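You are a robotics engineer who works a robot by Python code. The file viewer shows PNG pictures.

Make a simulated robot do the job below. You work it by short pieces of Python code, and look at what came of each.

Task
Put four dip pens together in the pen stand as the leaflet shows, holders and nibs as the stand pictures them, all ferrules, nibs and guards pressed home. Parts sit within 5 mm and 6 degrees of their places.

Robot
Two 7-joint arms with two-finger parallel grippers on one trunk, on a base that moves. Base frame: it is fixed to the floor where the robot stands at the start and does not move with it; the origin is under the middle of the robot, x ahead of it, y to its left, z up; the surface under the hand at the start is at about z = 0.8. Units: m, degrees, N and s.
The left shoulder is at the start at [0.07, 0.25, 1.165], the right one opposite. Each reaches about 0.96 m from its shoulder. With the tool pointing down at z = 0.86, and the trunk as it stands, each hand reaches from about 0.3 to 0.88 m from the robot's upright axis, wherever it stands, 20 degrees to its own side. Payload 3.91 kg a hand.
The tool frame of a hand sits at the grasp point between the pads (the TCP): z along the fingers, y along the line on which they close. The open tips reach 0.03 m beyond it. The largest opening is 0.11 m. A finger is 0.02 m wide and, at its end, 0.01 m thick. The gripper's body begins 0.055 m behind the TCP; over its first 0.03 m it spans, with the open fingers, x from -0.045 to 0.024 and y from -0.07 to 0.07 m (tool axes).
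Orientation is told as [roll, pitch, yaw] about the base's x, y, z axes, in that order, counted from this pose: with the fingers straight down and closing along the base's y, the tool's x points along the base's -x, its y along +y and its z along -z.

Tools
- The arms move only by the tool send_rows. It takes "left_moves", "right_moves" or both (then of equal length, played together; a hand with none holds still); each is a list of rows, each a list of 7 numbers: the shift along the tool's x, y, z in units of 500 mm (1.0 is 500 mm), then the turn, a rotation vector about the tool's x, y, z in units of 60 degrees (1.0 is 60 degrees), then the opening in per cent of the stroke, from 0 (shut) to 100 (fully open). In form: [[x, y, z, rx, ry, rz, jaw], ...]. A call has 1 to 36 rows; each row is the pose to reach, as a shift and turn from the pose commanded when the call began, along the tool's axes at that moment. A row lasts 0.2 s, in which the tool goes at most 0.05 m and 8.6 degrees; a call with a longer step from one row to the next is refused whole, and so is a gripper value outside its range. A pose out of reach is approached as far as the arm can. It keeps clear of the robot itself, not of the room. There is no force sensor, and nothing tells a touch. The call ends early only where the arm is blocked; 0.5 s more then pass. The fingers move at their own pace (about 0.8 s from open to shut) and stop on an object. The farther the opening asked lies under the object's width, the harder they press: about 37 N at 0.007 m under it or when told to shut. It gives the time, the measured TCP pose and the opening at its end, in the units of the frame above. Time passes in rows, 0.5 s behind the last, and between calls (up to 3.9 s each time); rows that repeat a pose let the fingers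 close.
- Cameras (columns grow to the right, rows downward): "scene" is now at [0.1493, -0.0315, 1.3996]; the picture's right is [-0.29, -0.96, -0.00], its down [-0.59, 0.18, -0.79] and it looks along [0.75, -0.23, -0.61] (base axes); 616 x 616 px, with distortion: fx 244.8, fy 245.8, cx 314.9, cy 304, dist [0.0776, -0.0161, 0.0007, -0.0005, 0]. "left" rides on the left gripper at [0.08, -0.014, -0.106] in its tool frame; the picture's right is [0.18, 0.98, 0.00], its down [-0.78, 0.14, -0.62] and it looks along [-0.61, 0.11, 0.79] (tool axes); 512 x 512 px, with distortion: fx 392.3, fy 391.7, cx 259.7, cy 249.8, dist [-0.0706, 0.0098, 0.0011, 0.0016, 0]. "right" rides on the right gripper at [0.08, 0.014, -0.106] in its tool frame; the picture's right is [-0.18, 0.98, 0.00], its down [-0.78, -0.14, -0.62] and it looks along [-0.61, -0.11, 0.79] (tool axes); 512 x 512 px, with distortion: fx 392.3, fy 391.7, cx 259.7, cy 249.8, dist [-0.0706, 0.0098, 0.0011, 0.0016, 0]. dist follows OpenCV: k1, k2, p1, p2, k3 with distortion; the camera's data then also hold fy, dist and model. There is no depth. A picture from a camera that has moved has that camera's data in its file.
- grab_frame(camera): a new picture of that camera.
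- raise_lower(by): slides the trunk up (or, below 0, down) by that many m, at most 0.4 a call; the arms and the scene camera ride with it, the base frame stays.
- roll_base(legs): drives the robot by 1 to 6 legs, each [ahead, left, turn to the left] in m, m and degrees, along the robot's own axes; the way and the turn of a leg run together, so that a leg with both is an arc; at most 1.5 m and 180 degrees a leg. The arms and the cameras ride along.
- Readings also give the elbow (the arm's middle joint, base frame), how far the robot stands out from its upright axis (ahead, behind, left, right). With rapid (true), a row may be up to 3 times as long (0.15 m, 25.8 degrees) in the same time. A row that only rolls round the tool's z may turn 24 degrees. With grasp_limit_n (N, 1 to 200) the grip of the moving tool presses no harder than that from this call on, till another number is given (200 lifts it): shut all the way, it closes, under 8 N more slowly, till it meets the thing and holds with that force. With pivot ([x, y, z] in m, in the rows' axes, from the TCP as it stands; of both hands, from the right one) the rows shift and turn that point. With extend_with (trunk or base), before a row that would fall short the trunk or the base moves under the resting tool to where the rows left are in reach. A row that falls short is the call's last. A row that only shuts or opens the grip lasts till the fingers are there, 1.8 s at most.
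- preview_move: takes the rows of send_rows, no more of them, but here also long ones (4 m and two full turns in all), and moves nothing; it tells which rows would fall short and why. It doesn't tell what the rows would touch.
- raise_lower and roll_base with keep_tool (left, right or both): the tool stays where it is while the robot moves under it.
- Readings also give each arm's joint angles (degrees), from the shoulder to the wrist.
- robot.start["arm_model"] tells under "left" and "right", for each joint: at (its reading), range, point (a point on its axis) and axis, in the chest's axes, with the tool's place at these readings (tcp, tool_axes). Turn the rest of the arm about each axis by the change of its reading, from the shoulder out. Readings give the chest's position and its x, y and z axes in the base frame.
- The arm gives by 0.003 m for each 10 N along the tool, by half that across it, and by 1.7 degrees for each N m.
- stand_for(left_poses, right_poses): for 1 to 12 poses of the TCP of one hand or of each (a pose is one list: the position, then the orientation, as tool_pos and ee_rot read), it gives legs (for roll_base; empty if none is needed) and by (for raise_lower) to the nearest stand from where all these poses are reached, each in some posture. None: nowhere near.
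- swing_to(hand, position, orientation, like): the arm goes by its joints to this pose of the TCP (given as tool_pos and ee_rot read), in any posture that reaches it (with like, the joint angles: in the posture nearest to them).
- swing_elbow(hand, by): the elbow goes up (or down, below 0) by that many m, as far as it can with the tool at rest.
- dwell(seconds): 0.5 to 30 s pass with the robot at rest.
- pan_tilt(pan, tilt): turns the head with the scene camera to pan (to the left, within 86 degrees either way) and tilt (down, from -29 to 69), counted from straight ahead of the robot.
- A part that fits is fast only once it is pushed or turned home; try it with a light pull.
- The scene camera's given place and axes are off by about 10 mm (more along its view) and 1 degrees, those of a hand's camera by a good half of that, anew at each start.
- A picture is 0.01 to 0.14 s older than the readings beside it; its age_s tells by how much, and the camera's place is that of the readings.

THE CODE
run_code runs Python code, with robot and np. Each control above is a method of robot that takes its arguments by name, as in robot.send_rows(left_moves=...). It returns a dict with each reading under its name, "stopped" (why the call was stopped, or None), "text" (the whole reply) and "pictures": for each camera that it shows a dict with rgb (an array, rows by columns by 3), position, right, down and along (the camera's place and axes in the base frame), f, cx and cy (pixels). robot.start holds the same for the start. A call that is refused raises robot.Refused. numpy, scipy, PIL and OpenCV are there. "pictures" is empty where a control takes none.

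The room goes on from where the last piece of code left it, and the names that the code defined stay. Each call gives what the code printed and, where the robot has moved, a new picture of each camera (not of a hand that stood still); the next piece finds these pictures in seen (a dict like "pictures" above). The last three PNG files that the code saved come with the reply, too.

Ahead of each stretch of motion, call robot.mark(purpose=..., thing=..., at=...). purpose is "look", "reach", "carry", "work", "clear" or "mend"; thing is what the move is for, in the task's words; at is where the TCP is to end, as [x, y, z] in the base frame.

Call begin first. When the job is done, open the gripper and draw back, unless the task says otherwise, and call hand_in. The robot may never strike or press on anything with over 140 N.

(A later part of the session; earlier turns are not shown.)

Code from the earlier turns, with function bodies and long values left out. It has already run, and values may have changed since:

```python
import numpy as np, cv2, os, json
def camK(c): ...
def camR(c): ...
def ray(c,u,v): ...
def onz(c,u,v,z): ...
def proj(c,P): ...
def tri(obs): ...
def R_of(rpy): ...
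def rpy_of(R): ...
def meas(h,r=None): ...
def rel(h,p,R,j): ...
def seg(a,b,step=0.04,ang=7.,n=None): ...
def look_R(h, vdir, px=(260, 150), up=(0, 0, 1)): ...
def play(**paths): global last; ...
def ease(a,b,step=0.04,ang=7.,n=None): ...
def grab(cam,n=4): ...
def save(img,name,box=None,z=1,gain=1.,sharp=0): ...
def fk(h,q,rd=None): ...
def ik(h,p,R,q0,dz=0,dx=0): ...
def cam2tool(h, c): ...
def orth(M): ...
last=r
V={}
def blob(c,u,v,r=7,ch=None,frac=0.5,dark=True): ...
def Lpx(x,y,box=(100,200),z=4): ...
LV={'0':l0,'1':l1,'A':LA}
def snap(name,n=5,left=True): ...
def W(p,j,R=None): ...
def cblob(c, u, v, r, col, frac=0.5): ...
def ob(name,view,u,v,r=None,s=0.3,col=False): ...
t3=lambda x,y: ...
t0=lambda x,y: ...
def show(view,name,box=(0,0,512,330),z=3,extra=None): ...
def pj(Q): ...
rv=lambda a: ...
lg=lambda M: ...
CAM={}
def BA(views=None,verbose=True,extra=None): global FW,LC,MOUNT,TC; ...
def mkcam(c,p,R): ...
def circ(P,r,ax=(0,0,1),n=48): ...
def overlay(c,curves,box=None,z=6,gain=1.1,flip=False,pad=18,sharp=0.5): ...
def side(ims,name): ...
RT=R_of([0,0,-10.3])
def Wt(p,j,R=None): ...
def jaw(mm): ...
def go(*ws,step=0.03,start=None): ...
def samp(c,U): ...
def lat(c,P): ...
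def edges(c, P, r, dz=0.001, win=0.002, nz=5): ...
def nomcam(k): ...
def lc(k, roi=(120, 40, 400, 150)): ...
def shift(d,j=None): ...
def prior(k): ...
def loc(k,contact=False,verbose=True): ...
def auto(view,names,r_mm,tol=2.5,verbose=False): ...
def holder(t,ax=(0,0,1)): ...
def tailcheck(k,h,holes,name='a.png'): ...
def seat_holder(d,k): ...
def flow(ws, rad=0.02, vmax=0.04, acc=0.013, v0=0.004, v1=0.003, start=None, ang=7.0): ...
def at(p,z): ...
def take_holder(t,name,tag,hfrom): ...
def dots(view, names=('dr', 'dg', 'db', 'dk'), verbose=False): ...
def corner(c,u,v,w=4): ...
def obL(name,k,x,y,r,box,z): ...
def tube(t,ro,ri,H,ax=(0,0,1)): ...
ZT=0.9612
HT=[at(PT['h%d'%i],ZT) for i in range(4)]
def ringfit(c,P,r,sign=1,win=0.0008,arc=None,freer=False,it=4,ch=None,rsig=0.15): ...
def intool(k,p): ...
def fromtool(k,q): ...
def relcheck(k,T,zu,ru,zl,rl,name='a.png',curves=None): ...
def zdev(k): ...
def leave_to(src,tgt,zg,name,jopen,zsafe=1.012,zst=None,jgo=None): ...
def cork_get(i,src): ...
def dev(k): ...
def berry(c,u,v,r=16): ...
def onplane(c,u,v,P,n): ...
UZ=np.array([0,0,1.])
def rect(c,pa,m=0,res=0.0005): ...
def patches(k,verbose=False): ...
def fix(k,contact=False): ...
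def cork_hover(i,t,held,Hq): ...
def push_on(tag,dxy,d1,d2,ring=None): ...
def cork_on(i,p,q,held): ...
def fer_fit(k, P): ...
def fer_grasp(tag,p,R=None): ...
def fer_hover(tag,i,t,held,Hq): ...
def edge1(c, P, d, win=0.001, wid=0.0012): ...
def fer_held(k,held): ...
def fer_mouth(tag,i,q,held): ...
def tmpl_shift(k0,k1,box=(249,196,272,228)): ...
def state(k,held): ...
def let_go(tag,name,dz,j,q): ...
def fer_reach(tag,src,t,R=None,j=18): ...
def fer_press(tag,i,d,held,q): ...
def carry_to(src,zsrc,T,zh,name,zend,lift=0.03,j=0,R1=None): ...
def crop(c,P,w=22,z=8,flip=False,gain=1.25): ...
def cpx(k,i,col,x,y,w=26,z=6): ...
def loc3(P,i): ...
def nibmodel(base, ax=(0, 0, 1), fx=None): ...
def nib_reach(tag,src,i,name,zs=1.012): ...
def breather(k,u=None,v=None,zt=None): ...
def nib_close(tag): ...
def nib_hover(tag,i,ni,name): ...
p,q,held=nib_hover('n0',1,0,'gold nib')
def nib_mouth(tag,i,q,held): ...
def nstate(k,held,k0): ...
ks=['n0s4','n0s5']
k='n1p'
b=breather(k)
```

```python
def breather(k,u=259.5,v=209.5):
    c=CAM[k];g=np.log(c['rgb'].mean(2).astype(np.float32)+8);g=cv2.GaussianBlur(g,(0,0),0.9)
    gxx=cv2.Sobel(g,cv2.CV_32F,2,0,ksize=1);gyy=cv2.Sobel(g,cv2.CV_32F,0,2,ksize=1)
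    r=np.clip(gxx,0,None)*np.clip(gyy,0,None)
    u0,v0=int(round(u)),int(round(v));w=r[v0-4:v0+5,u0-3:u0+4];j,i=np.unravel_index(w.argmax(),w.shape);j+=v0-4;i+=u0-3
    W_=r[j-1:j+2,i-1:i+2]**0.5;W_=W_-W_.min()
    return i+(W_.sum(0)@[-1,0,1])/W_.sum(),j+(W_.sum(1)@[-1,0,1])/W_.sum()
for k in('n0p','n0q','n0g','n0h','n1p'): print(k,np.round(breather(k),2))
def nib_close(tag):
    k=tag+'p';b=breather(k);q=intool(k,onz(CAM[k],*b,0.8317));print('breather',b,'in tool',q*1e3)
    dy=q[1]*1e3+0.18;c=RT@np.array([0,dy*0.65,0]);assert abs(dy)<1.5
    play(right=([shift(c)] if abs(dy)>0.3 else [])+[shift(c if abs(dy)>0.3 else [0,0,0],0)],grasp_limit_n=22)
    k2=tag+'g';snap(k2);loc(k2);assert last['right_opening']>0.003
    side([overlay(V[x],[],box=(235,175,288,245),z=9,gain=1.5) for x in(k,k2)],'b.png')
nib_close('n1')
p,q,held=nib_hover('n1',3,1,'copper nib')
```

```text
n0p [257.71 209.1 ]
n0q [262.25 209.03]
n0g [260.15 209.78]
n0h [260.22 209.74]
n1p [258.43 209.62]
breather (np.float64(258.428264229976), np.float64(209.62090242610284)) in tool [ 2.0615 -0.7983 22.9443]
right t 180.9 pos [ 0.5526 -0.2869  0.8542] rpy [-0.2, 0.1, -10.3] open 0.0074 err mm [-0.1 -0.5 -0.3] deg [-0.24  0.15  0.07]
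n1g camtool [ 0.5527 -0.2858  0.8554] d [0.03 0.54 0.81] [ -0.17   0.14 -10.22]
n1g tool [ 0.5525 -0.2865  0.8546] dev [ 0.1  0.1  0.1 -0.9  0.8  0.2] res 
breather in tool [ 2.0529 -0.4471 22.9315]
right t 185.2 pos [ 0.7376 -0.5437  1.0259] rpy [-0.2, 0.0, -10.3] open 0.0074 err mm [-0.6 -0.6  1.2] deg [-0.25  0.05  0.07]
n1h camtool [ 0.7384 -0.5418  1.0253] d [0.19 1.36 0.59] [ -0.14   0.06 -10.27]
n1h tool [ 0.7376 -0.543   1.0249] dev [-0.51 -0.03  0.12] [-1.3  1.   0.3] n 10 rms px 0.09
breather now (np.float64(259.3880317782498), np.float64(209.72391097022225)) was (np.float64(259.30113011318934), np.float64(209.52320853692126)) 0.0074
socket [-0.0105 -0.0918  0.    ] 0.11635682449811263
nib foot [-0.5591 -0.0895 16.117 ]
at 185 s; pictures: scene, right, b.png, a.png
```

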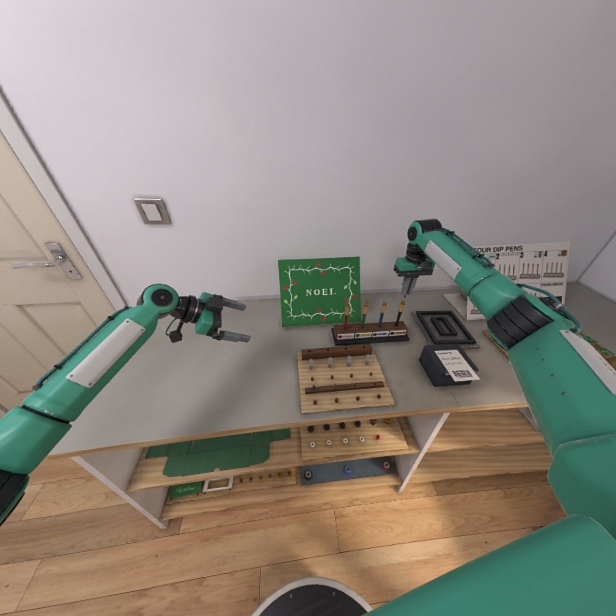

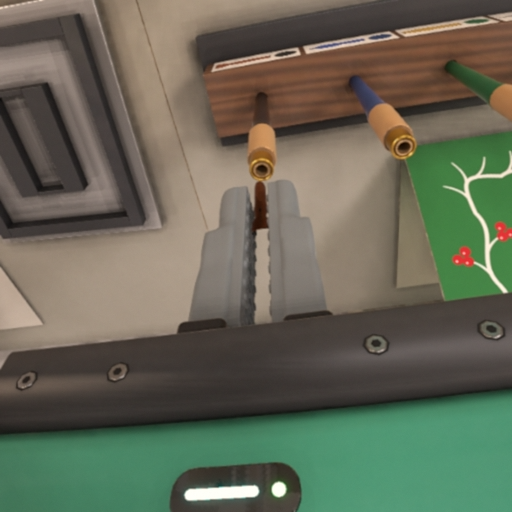

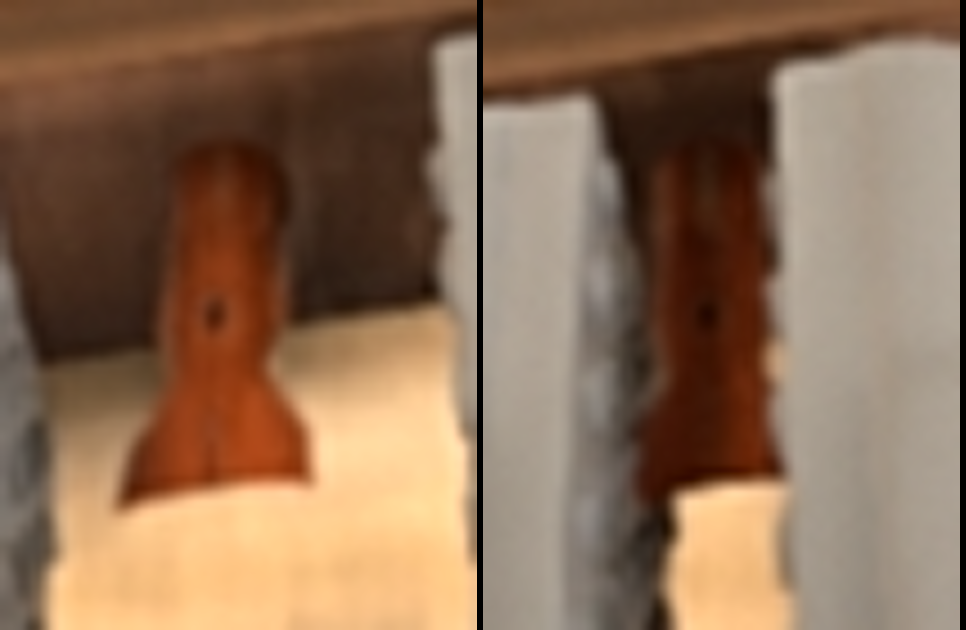

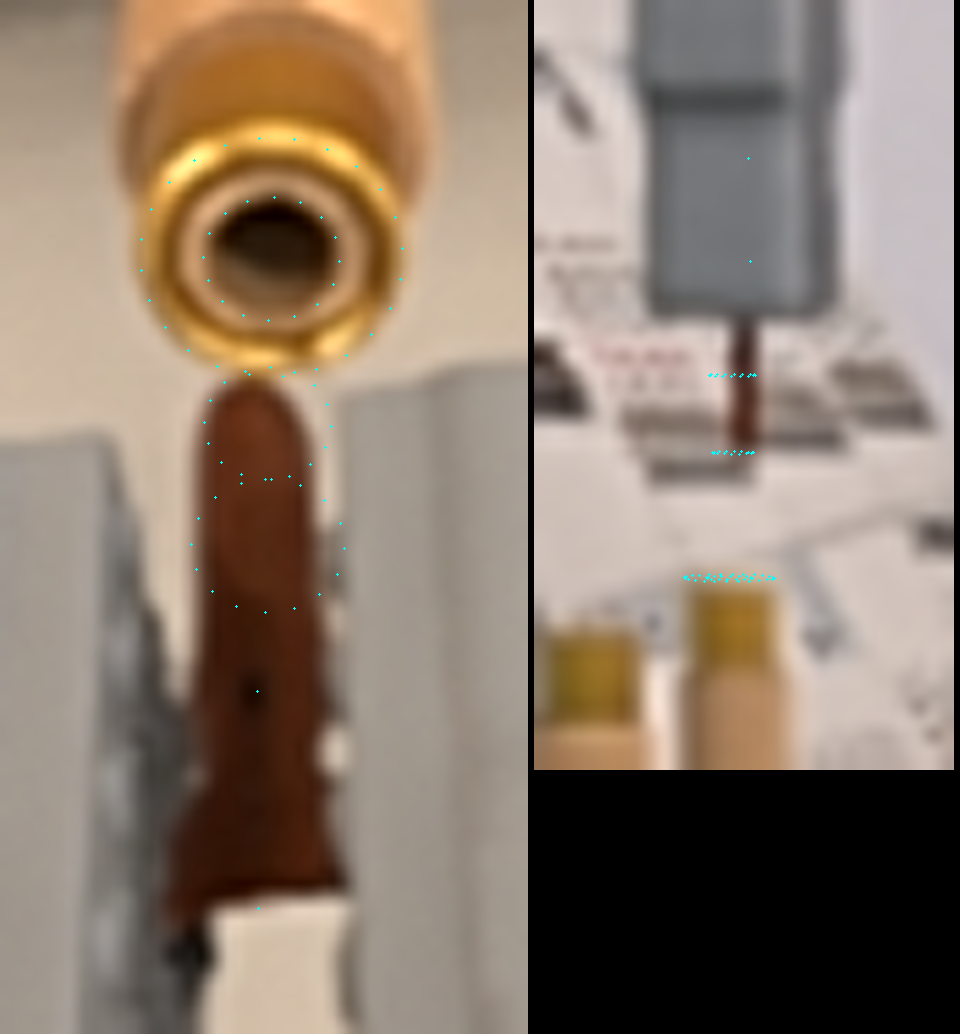

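```python
def nib_foot(k,held,both=True):
    p=fromtool(k,held);c=CAM[k];n=lat(c,p)
    e=[edges(c,p+UZ*z,0.0024,0.0007,0.0009) for z in(0.001,0.003,0.006)];print('shank edges',e)
    o=np.median([x[0] for x in e])*1e-3
    d=np.cross(n,UZ);a=edge1(c,p+n*o-d*0.0025,d,0.0008,0.0005);print('foot near edge',a*1e3)
    return intool(k,p+(n*o if both else 0)+d*a*0.5)
held=nib_foot('n1h',held);print(held*1e3)
d=nib_mouth('n1',3,q,held)
```

```text
shank edges [(np.float64(-0.59), np.float64(2.22)), (np.float64(-0.54), np.float64(2.37)), (np.float64(-0.52), np.float64(2.38))]
foot near edge 0.1297948480989966
[-0.4188 -0.7231 47.6305]
right t 186.0 pos [ 0.7373 -0.5424  1.0105] rpy [-0.2, 0.1, -10.3] open 0.0074 err mm [-1.4  0.2 -0. ] deg [-0.24  0.15  0.07]
n1i camtool [ 0.7379 -0.5429  1.0103] d [-0.85 -0.32 -0.2 ] [ -0.16   0.14 -10.39]
n1i tool [ 0.7382 -0.5426  1.0105] dev [-0.47 -0.17 -0.17] [-1.   1.  -0.3] n 9 rms px 0.09
to go [ 0.1227  0.1466 -1.7156]
L nib [(np.float64(-1.11), np.float64(1.9)), (np.float64(-1.18), np.float64(1.96))] ferrule [(np.float64(-0.16), np.float64(5.57)), (np.float64(-0.1), np.float64(5.51))]
at 186 s; pictures: scene, right, a.png
```

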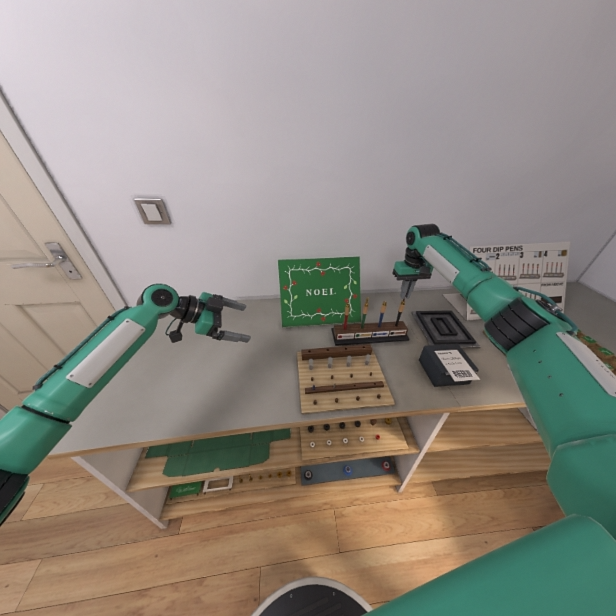

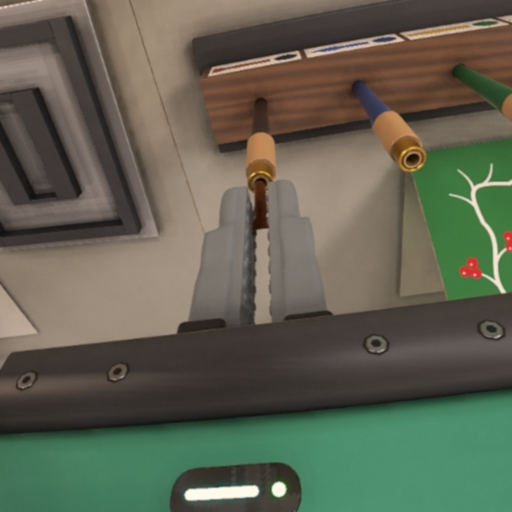

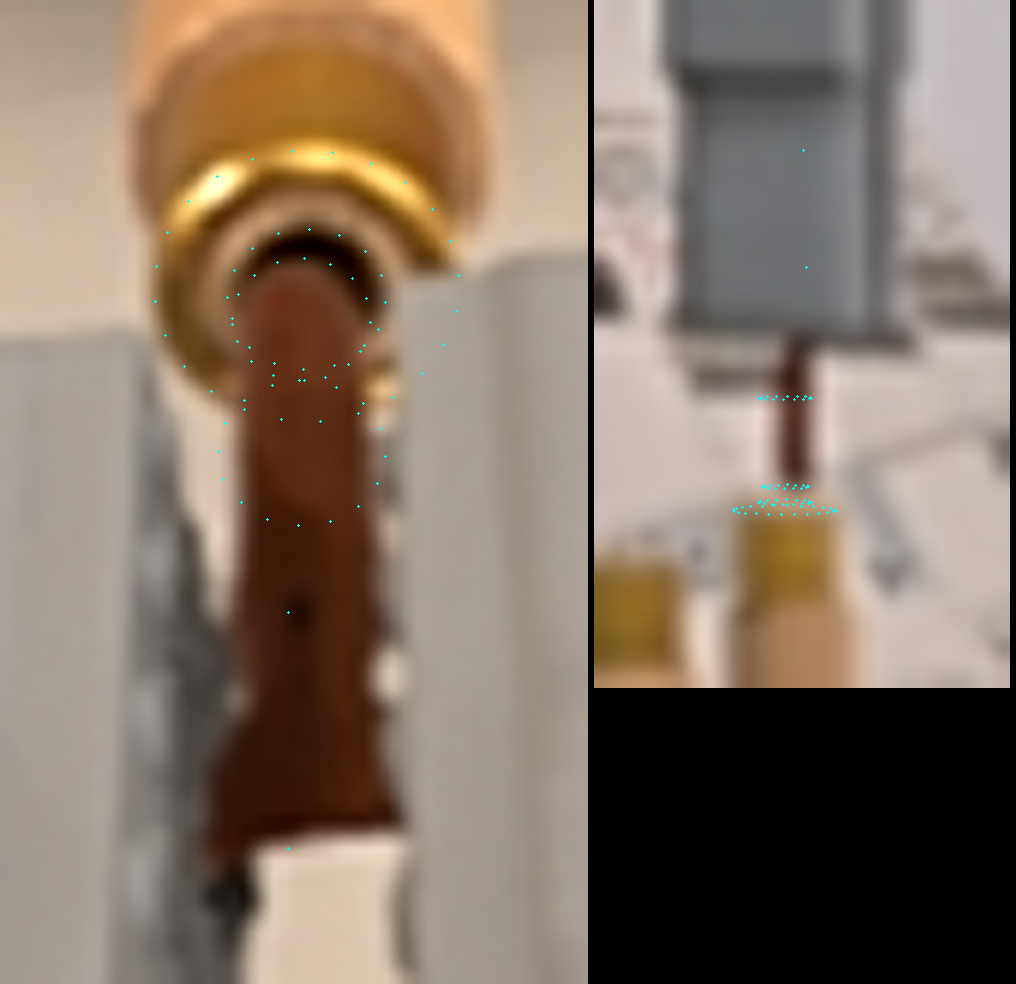

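```python
NB=(255,202,266,232)
def nib_press(tag,i,c,held,name):
    k0=tag+'i';c=list(c)
    play(right=[shift(c+[-0.3])]+flow([shift(c+[-6])],vmax=0.003,start=shift(c+[-0.3])))
    nstate(tag+'s1',held,k0)
    if dev(tag+'s1')[2]>0.0015 or np.abs(tmpl_shift(k0,tag+'s1',NB)[:2]).max()>1.2: print('held back or slipped');return False
    z=prior(tag+'s1')[0][2]-held[2]
    robot.mark(purpose='work',thing=name,at=list(at(HT[i],0.9985)))
    play(right=flow([shift([0,0,(ZT-0.0105-z)*1e3-4.5])],vmax=0.004));nstate(tag+'s2',held,k0)
    if fromtool(tag+'s2',held)[2]>ZT-0.009 or abs(tmpl_shift(k0,tag+'s2',NB)[1])>1.2: print('not home or slipped');return False
    up=dev(tag+'s2')[2]*1e3+3.0
    play(right=flow([shift([0,0,up])],vmax=0.005));nstate(tag+'s3',held,k0)
    a=tmpl_shift(tag+'s2',tag+'s3',(250,160,274,186));print('pen in picture',a)
    ks=[tag+'s2',tag+'s3']
    side([overlay(V[k],[],box=(235,160,290,240),z=6,gain=1.4) for k in ks]+[overlay(LV[k],[],box=(230,120,300,205),z=6,flip=True) for k in ks],'b.png')
    return abs(a[1])<0.8
print(nib_press('n1',3,[0.25,0.15],held,'copper nib'))
```

```text
right t 186.8 pos [ 0.7377 -0.5424  1.0054] rpy [-0.2, 0.1, -10.3] open 0.0074 err mm [-1.3  0.1  0.9] deg [-0.24  0.15  0.07]
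n1s1 camtool [ 0.7395 -0.5436  1.0045] d [ 0.58 -1.1  -0.01] [ -0.2    0.08 -10.42]
n1s1 tool [ 0.7383 -0.5425  1.0044] dev [-0.59 -0.24 -0.27] [-2.6  2.7 -1. ] n 8 rms px 0.07
   foot depth mm 4.4 xy [ 0.7385 -0.5435] nib in picture (np.float64(0.0), np.float64(0.0), 1.0)
right t 187.8 pos [ 0.7375 -0.5439  0.9987] rpy [-0.1, 0.0, -10.3] open 0.0074 err mm [-1.5 -1.4  5. ] deg [-0.15  0.03  0.07]
n1s2 camtool [ 0.7385 -0.5435  0.9984] d [-0.43 -1.05  4.74] [ -0.16  -0.05 -10.33]
n1s2 tool [ 0.7385 -0.543   0.9984] dev [-0.44 -0.69  4.57] [-1.3 -0.4 -0.3] n 7 rms px 0.08
   foot depth mm 10.4 xy [ 0.7388 -0.5439] nib in picture (np.float64(0.0), np.float64(0.0), 1.0)
right t 188.7 pos [ 0.7368 -0.5426  1.002 ] rpy [0.0, 0.2, -10.3] open 0.0074 err mm [-2.2 -0.1  0.8] deg [-0.02  0.21  0.07]
n1s3 camtool [ 0.7381 -0.5416  1.0013] d [-0.84  0.9   0.1 ] [ -0.16   0.08 -10.31]
n1s3 tool [ 0.7382 -0.5428  1.0013] dev [-0.74 -0.53 -0.15] [-2.4  1.9 -0.6] n 8 rms px 0.08
   foot depth mm 7.6 xy [ 0.7384 -0.5437] nib in picture (np.float64(0.0), np.float64(0.0), 1.0)
pen in picture (np.float64(0.0), np.float64(-0.25), 0.99)
True
at 189 s; pictures: scene, right, b.png
```

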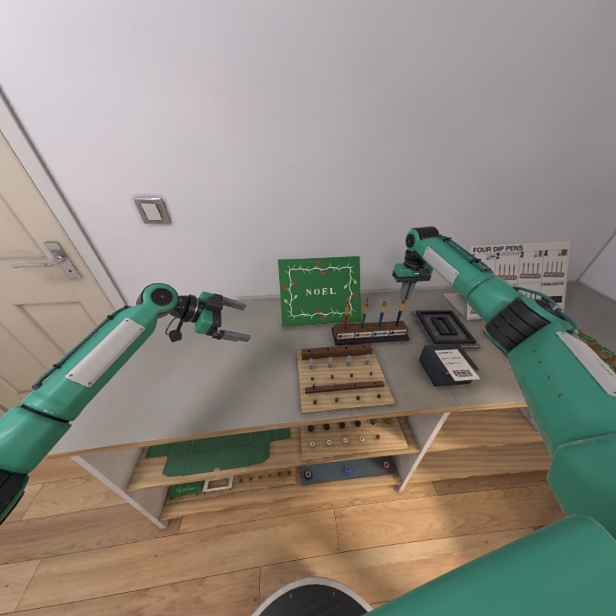

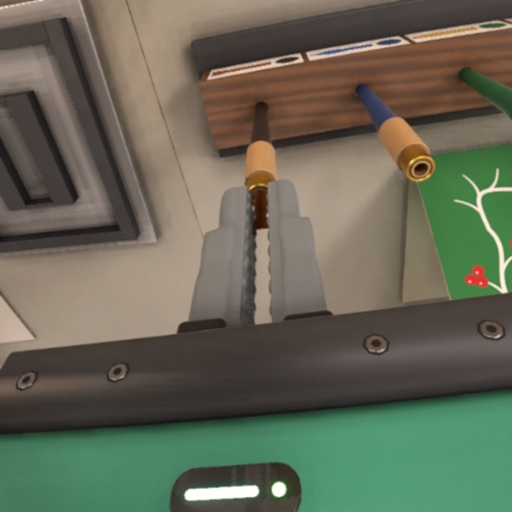

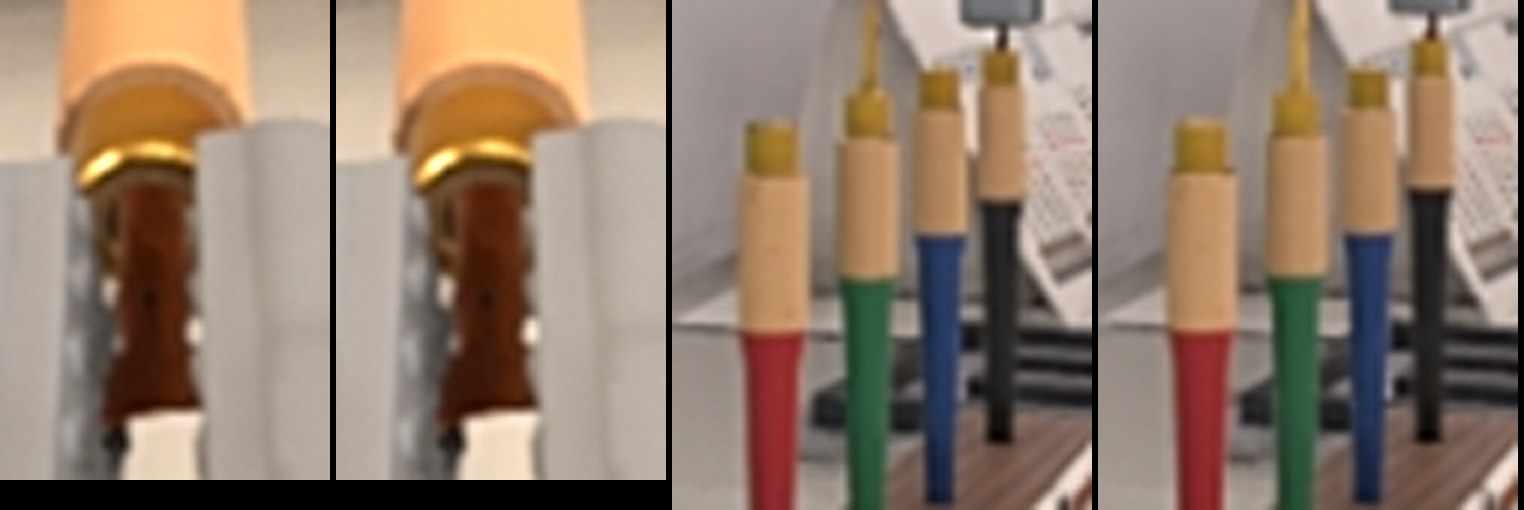

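```python
let_go('n1','copper nib',-3.0,18,HT[3])
nib_reach('n2',HT[3],2,'steel nib',zs=1.03)
nib_close('n2')
p,q,held=nib_hover('n2',0,2,'steel nib')
```

```text
right t 189.4 pos [ 0.7376 -0.5426  0.999 ] rpy [0.0, 0.3, -10.3] open 0.02 err mm [-1.4 -0.1  0.8] deg [-0.    0.31  0.07]
n1r camtool [ 0.7393 -0.542   1.0003] d [0.39 0.45 2.08] [ -0.09   0.07 -10.3 ]
n1r tool [ 0.738  -0.5425  0.9988] dev [-0.93 -0.22  0.36] [-0.4  1.9  0.2] n 7 rms px 0.1
right t 193.7 pos [ 0.5622 -0.2218  0.8565] rpy [0.0, 0.3, -10.3] open 0.02 err mm [-2.2  0.3  1.9] deg [-0.    0.31  0.07]
n2p camtool [ 0.563  -0.2215  0.8553] d [-1.36  0.61  0.66] [ -0.11   0.26 -10.3 ]
n2p tool [ 0.5634 -0.222   0.855 ] dev [-0.5  0.3  0.5 -0.   1.5  0. ] res 
breather (np.float64(258.4425573349402), np.float64(212.96643680604538)) in tool [ 0.2804 -1.1147 23.3103]
right t 195.5 pos [ 0.5622 -0.2226  0.8556] rpy [0.1, 0.2, -10.3] open 0.0041 err mm [-2.1  0.1  1. ] deg [0.08 0.19 0.07]
n2g camtool [ 0.564  -0.2238  0.8556] d [-0.21 -1.11  1.03] [ -0.08   0.05 -10.38]
n2g tool [ 0.5636 -0.223   0.855 ] dev [-0.2 -0.1  0.5  0.2  0.7 -0.2] res 
breather in tool [ 1.2005 -0.0481 23.2718]
right t 199.2 pos [ 0.774  -0.3421  1.0256] rpy [0.0, 0.1, -10.3] open 0.0041 err mm [0.2 0.2 0.4] deg [-0.04  0.11  0.07]
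n2h camtool [ 0.774  -0.3399  1.0248] d [ 0.17  2.44 -0.36] [ -0.06   0.05 -10.36]
n2h tool [ 0.7734 -0.3416  1.0247] dev [-0.11  0.48 -0.47] [-0.2  1.1 -0.3] n 14 rms px 0.14
breather now (np.float64(260.58205671368677), np.float64(210.85513071762162)) was (np.float64(260.66059905179884), np.float64(210.70501354311352)) 0.0041
socket [ 0.3555 -0.4481  0.    ] 0.11791355382741837
nib foot [-0.1653  0.4689 15.5304]
at 199 s; pictures: scene, right, b.png, a.png
```

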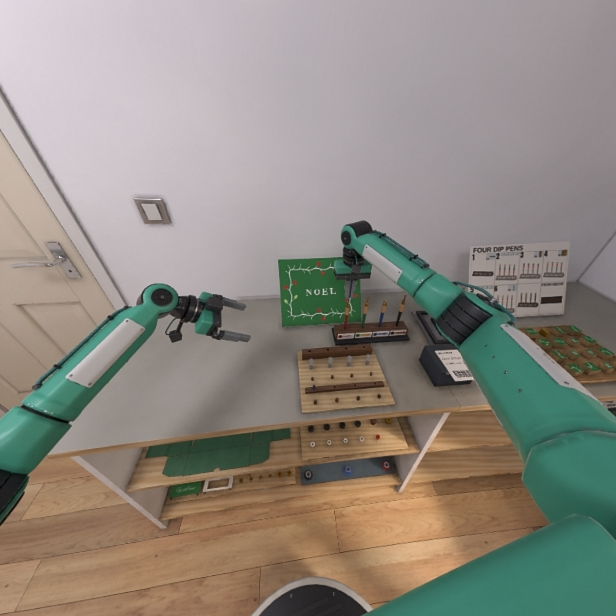

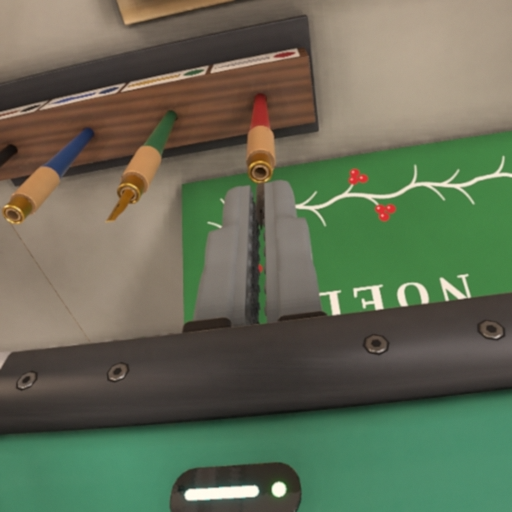

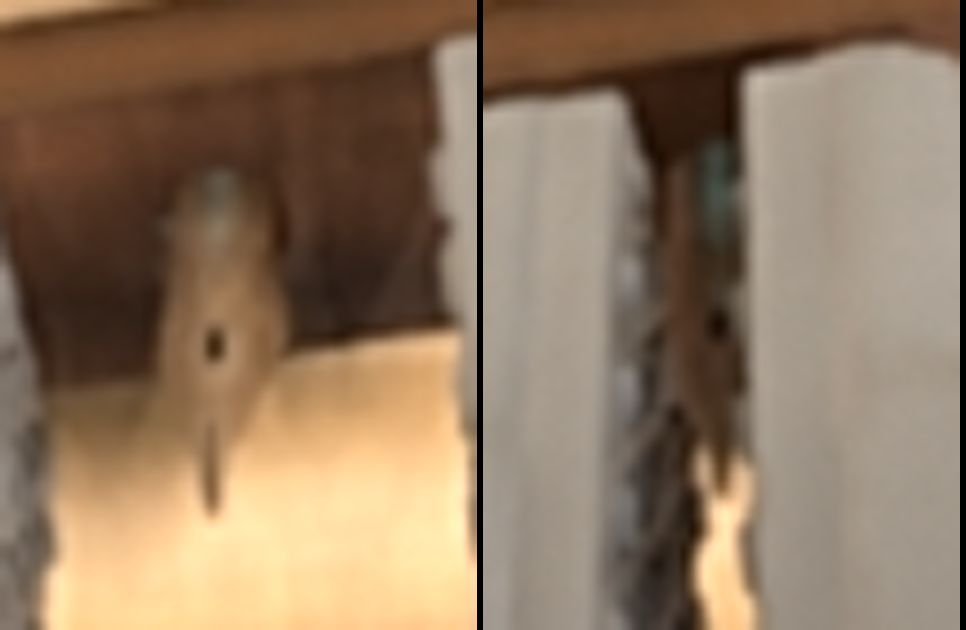

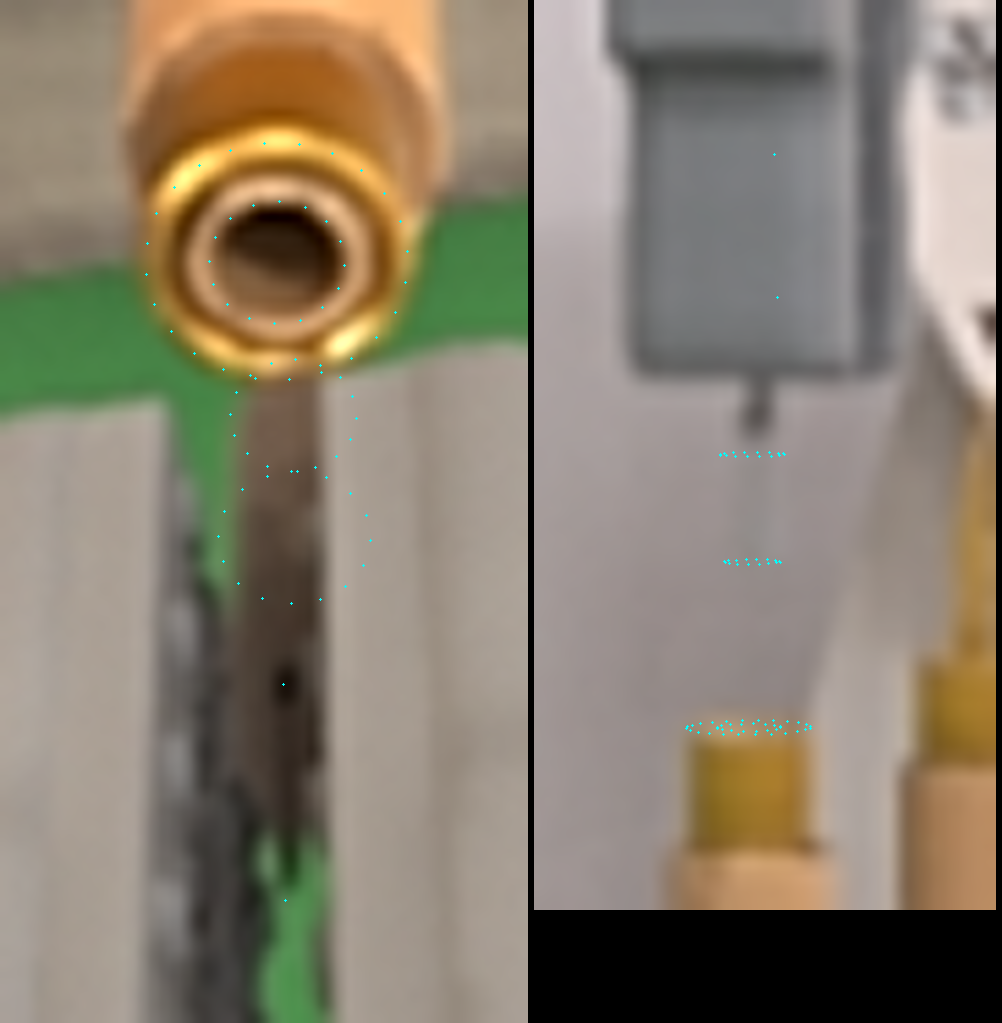

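```python
held=held+np.array([0.00015,0.0001,0])
d=nib_mouth('n2',0,q,held)
```

```text
right t 200.1 pos [ 0.7741 -0.3434  1.0125] rpy [0.0, 0.1, -10.3] open 0.0041 err mm [-0.3 -0.2  0.8] deg [-0.04  0.11  0.07]
n2i camtool [ 0.7744 -0.342   1.0113] d [-0.01  1.18 -0.34] [ -0.14   0.07 -10.38]
n2i tool [ 0.7739 -0.3429  1.0117] dev [-0.26  0.04  0.03] [-1.   1.3 -0.2] n 14 rms px 0.16
to go [ 0.1919  0.349  -2.498 ]
L nib [(np.float64(0.23), np.float64(1.51)), (np.float64(0.37), np.float64(1.5))] ferrule [(np.float64(-0.07), np.float64(5.61)), (np.float64(-0.09), np.float64(5.65))]
at 200 s; pictures: scene, right, a.png
```

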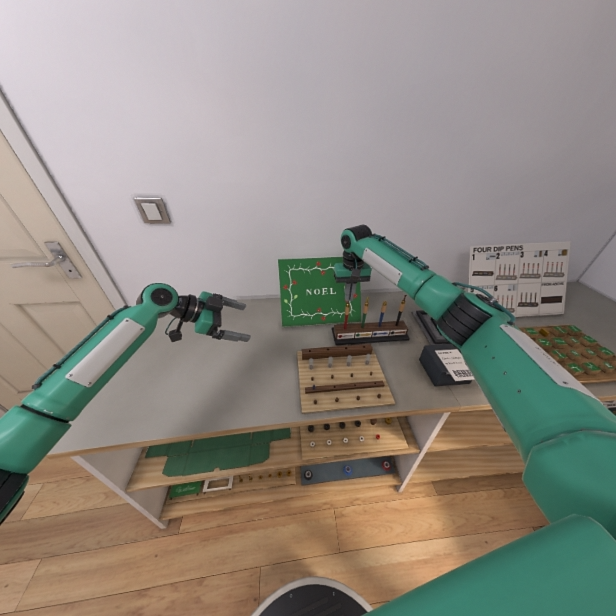

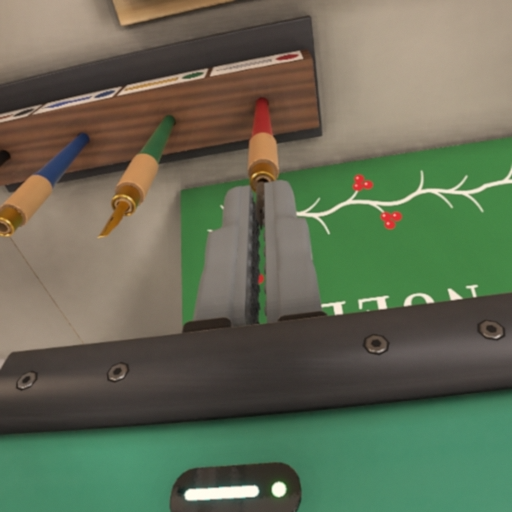

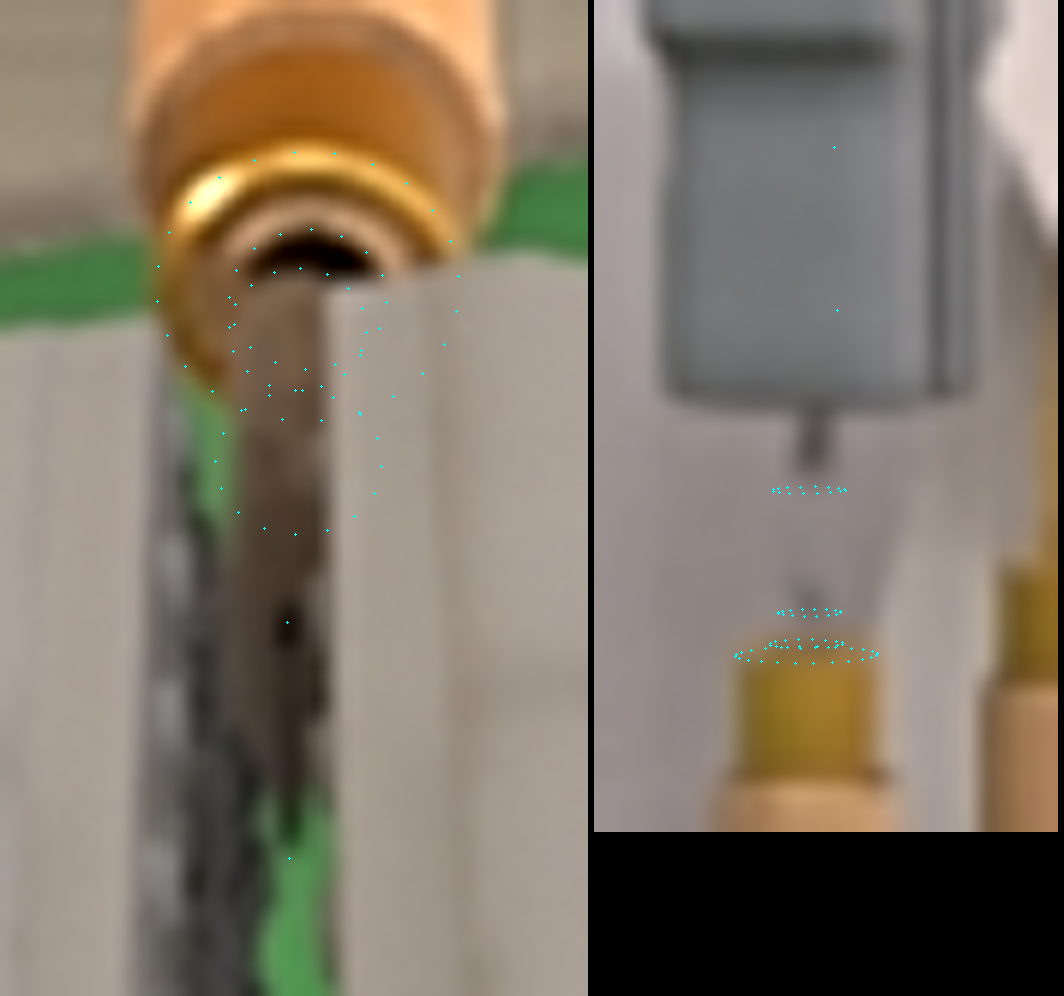

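```python
print(nib_press('n2',0,[-0.1,0.3],held,'steel nib'))
```

```text
right t 201.0 pos [ 0.7744 -0.3428  1.0059] rpy [0.0, 0.1, -10.3] open 0.0041 err mm [0.1 0.1 0.2] deg [-0.04  0.11  0.07]
n2s1 camtool [ 0.7744 -0.3425  1.006 ] d [0.1  0.44 0.32] [ -0.12   0.02 -10.35]
n2s1 tool [ 0.774  -0.3423  1.0057] dev [-0.06  0.38  0.06] [-0.7  2.  -0.3] n 13 rms px 0.14
   foot depth mm 3.5 xy [ 0.775  -0.3426] nib in picture (np.float64(0.0), np.float64(0.0), 0.99)
right t 202.1 pos [ 0.7733 -0.341   0.9982] rpy [0.1, 0.0, -10.4] open 0.0041 err mm [-1.   1.9  4. ] deg [ 0.04 -0.01 -0.03]
n2s2 camtool [ 0.7755 -0.3412  0.9983] d [1.19 1.66 4.06] [ -0.02  -0.19 -10.2 ]
n2s2 tool [ 0.7742 -0.342   0.9983] dev [0.2  0.73 4.12] [-0.6 -1.4 -0.6] n 12 rms px 0.13
   foot depth mm 10.9 xy [ 0.7754 -0.3423] nib in picture (np.float64(0.25), np.float64(-6.25), 0.89)
not home or slipped
False
at 202 s; pictures: scene, right
```

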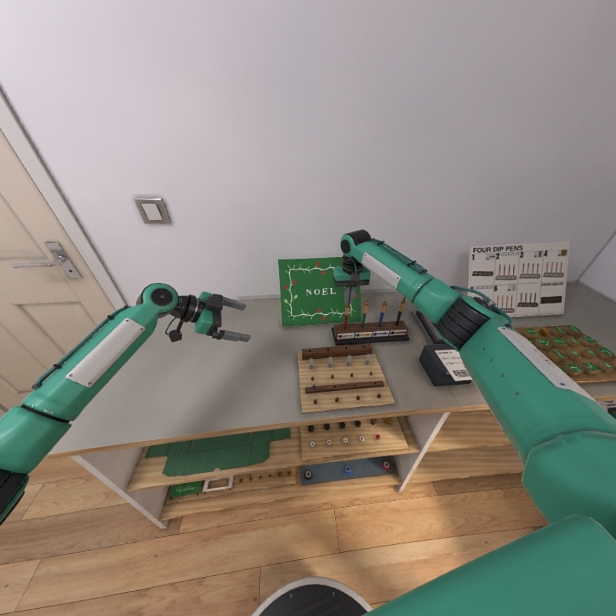

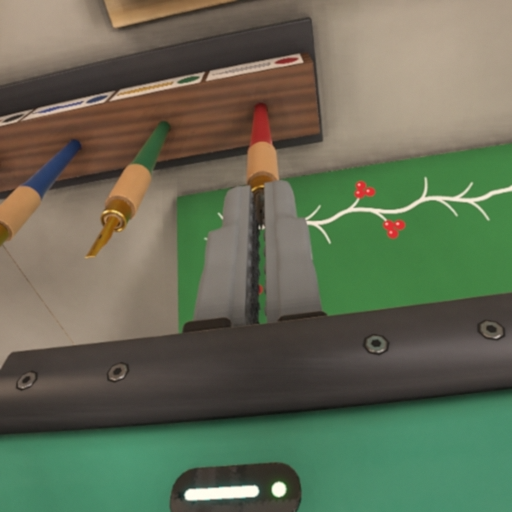

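```python
print([np.round(breather(k),2) for k in('n2i','n2s1','n2s2')])
side([overlay(V[k],[],box=(235,160,290,240),z=8,gain=1.6) for k in('n2i','n2s1','n2s2')],'a.png')
```

```text
[array([260.57, 210.91]), array([260.47, 210.94]), array([260.54, 210.89])]
at 202 s; pictures: a.png
```

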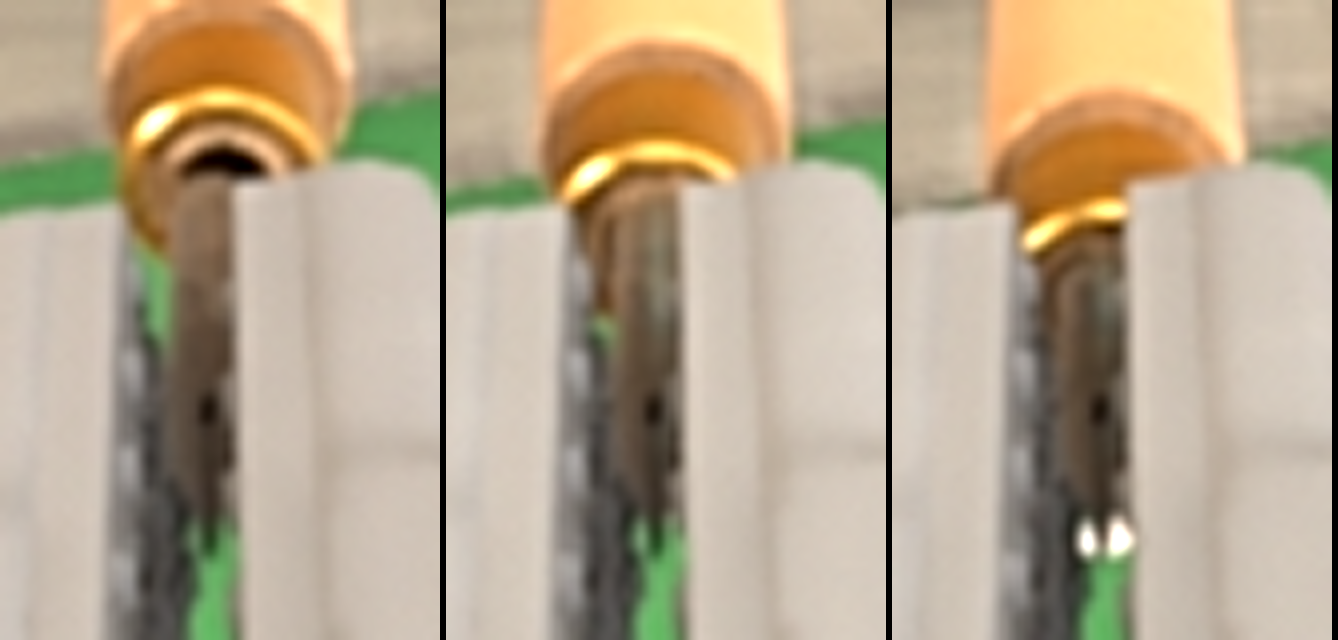

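```python
NB=(256,204,265,217)
play(right=flow([shift([0,0,7.1])],vmax=0.005));nstate('n2s3',held,'n2i')
a=tmpl_shift('n2s2','n2s3',(250,160,274,186));print('pen in picture',a)
assert abs(a[1])<0.8
let_go('n2','steel nib',-3.0,18,HT[0])
nib_reach('n3',HT[0],3,'blue nib',zs=1.03)
k='n3p';b=breather(k);print(b,intool(k,onz(CAM[k],*b,0.8317))*1e3)
side([overlay(V[k],[],box=(235,175,288,245),z=10,gain=2.0),overlay(V['n2r'],[],box=(235,160,290,240),z=8,gain=1.3)],'a.png')
```

```text
right t 202.9 pos [ 0.775  -0.3415  1.0026] rpy [0.0, 0.1, -10.3] open 0.0041 err mm [0.7 1.4 1.3] deg [-0.04  0.11  0.07]
n2s3 camtool [ 0.7742 -0.3429  1.0009] d [-0.14 -0.04 -0.36] [ -0.09   0.13 -10.25]
n2s3 tool [ 0.7743 -0.3422  1.001 ] dev [ 0.3   0.51 -0.27] [-0.5  2.6 -0.4] n 13 rms px 0.13
   foot depth mm 8.2 xy [ 0.7753 -0.3425] nib in picture (np.float64(0.25), np.float64(-6.75), 0.89)
pen in picture (np.float64(-0.25), np.float64(-0.25), 0.99)
right t 203.5 pos [ 0.7738 -0.3419  0.9993] rpy [0.0, 0.2, -10.3] open 0.0198 err mm [-0.5  1.   1. ] deg [-0.02  0.21  0.07]
n2r camtool [ 0.7747 -0.3411  0.9975] d [ 0.42  1.82 -0.81] [ -0.11   0.02 -10.3 ]
n2r tool [ 0.7736 -0.3419  0.998 ] dev [-0.4   0.81 -0.3 ] [-0.3  1.5 -0.4] n 12 rms px 0.16
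right t 207.0 pos [ 0.5733 -0.1567  0.8534] rpy [0.0, 0.3, -10.3] open 0.0198 err mm [-2.8  1.4 -1.3] deg [-0.    0.31  0.07]
n3p camtool [ 0.5748 -0.1564  0.8543] d [-1.33  1.67 -0.33] [ -0.12   0.28 -10.4 ]
n3p tool [ 0.5751 -0.1576  0.8543] dev [-0.5  0.7 -0.2 -0.   1.6 -0.3] res 
(np.float64(256.2681700487091), np.float64(211.48909584991762)) [ 1.5764 -1.7589 22.5801]
at 207 s; pictures: scene, right, a.png
```

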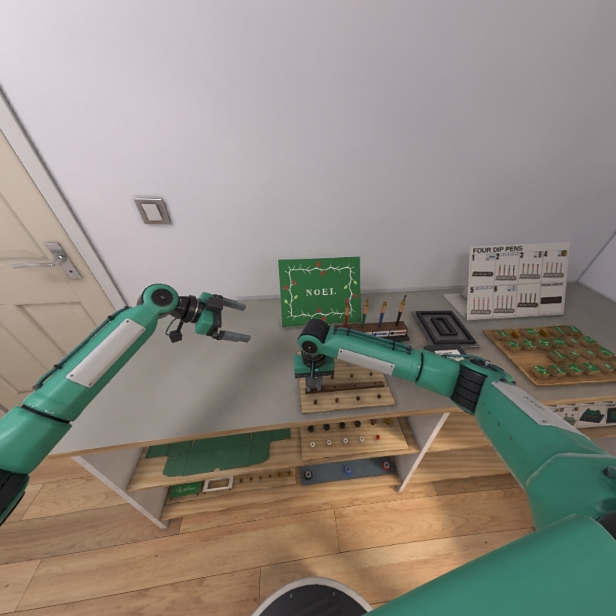

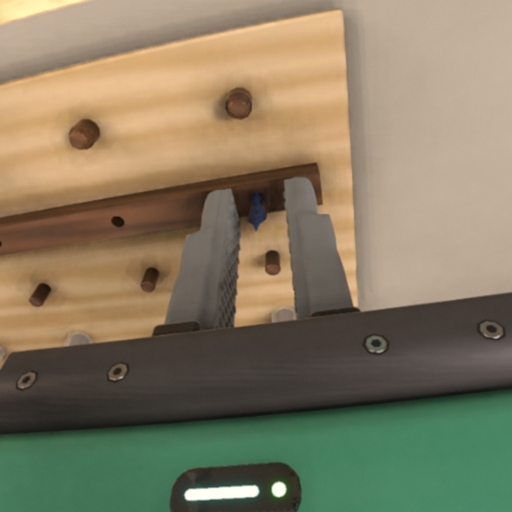

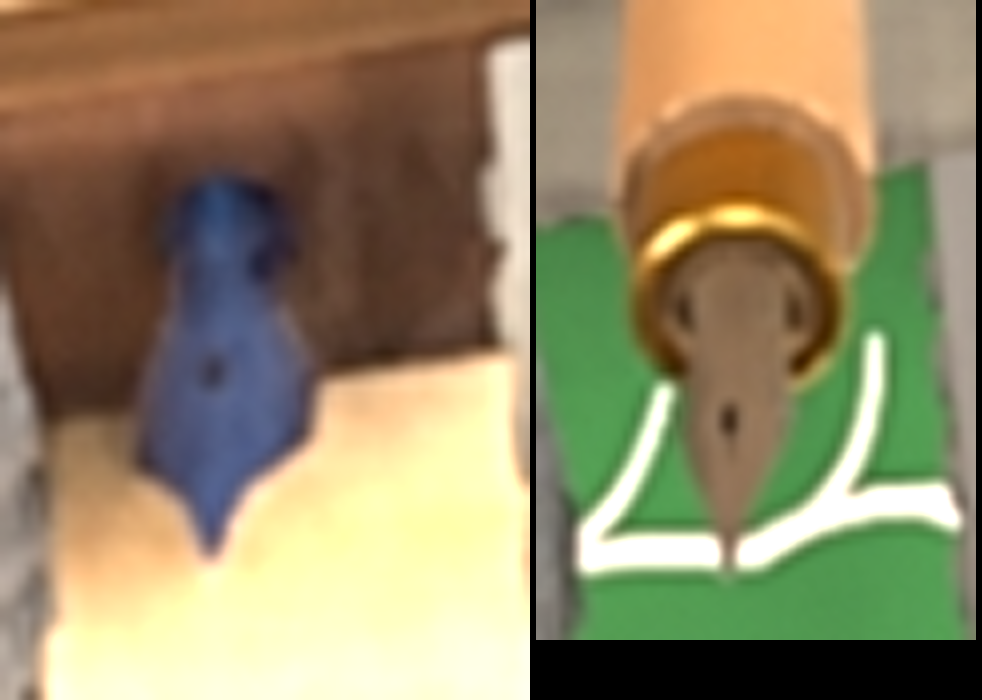

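```python
def nstate(k,held,k0):
    snap(k);fix(k,True);p=fromtool(k,held);print('   foot depth mm',round((ZT-p[2])*1e3,1),'xy',p[:2],'nib in picture',tmpl_shift(k0,k,NB),np.round(breather(k),1))
c=RT@np.array([0,-1.2,0])
play(right=[shift(c),shift(c,0)],grasp_limit_n=22)
snap('n3g');loc('n3g');assert last['right_opening']>0.003
side([overlay(V[x],[],box=(235,175,288,245),z=9,gain=2) for x in('n3p','n3g')],'b.png')
p,q,held=nib_hover('n3',2,3,'blue nib')
```

```text
right t 208.9 pos [ 0.5746 -0.1592  0.8551] rpy [0.0, 0.2, -10.3] open 0.0059 err mm [-1.3  0.1  0.4] deg [-0.02  0.21  0.07]
n3g camtool [ 0.5765 -0.1582  0.8542] d [ 0.53  1.06 -0.43] [ -0.14   0.14 -10.41]
n3g tool [ 0.5755 -0.1592  0.8545] dev [ 0.1  0.3  0.  -0.2  1.  -0.3] res 
breather in tool [ 1.8944  0.1087 22.8494]
right t 213.3 pos [ 0.7493 -0.4741  1.026 ] rpy [0.1, 0.1, -10.4] open 0.0059 err mm [-0.9  2.1  1.4] deg [ 0.06  0.09 -0.03]
n3h camtool [ 0.7504 -0.4751  1.0259] d [0.17 1.17 1.26] [ -0.09   0.01 -10.3 ]
n3h tool [ 0.7493 -0.4754  1.0248] dev [-0.74  0.59  0.01] [-0.3  1.3  0.1] n 18 rms px 0.07
breather now (np.float64(256.7662060665664), np.float64(206.90840189506082)) was (np.float64(260.74777143014927), np.float64(209.75588860998926)) 0.0059
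socket [0.1564 0.0827 0.    ] 0.13338061259399733
nib foot [-0.8043  0.5767 16.0047]
at 213 s; pictures: scene, right, b.png, a.png
```

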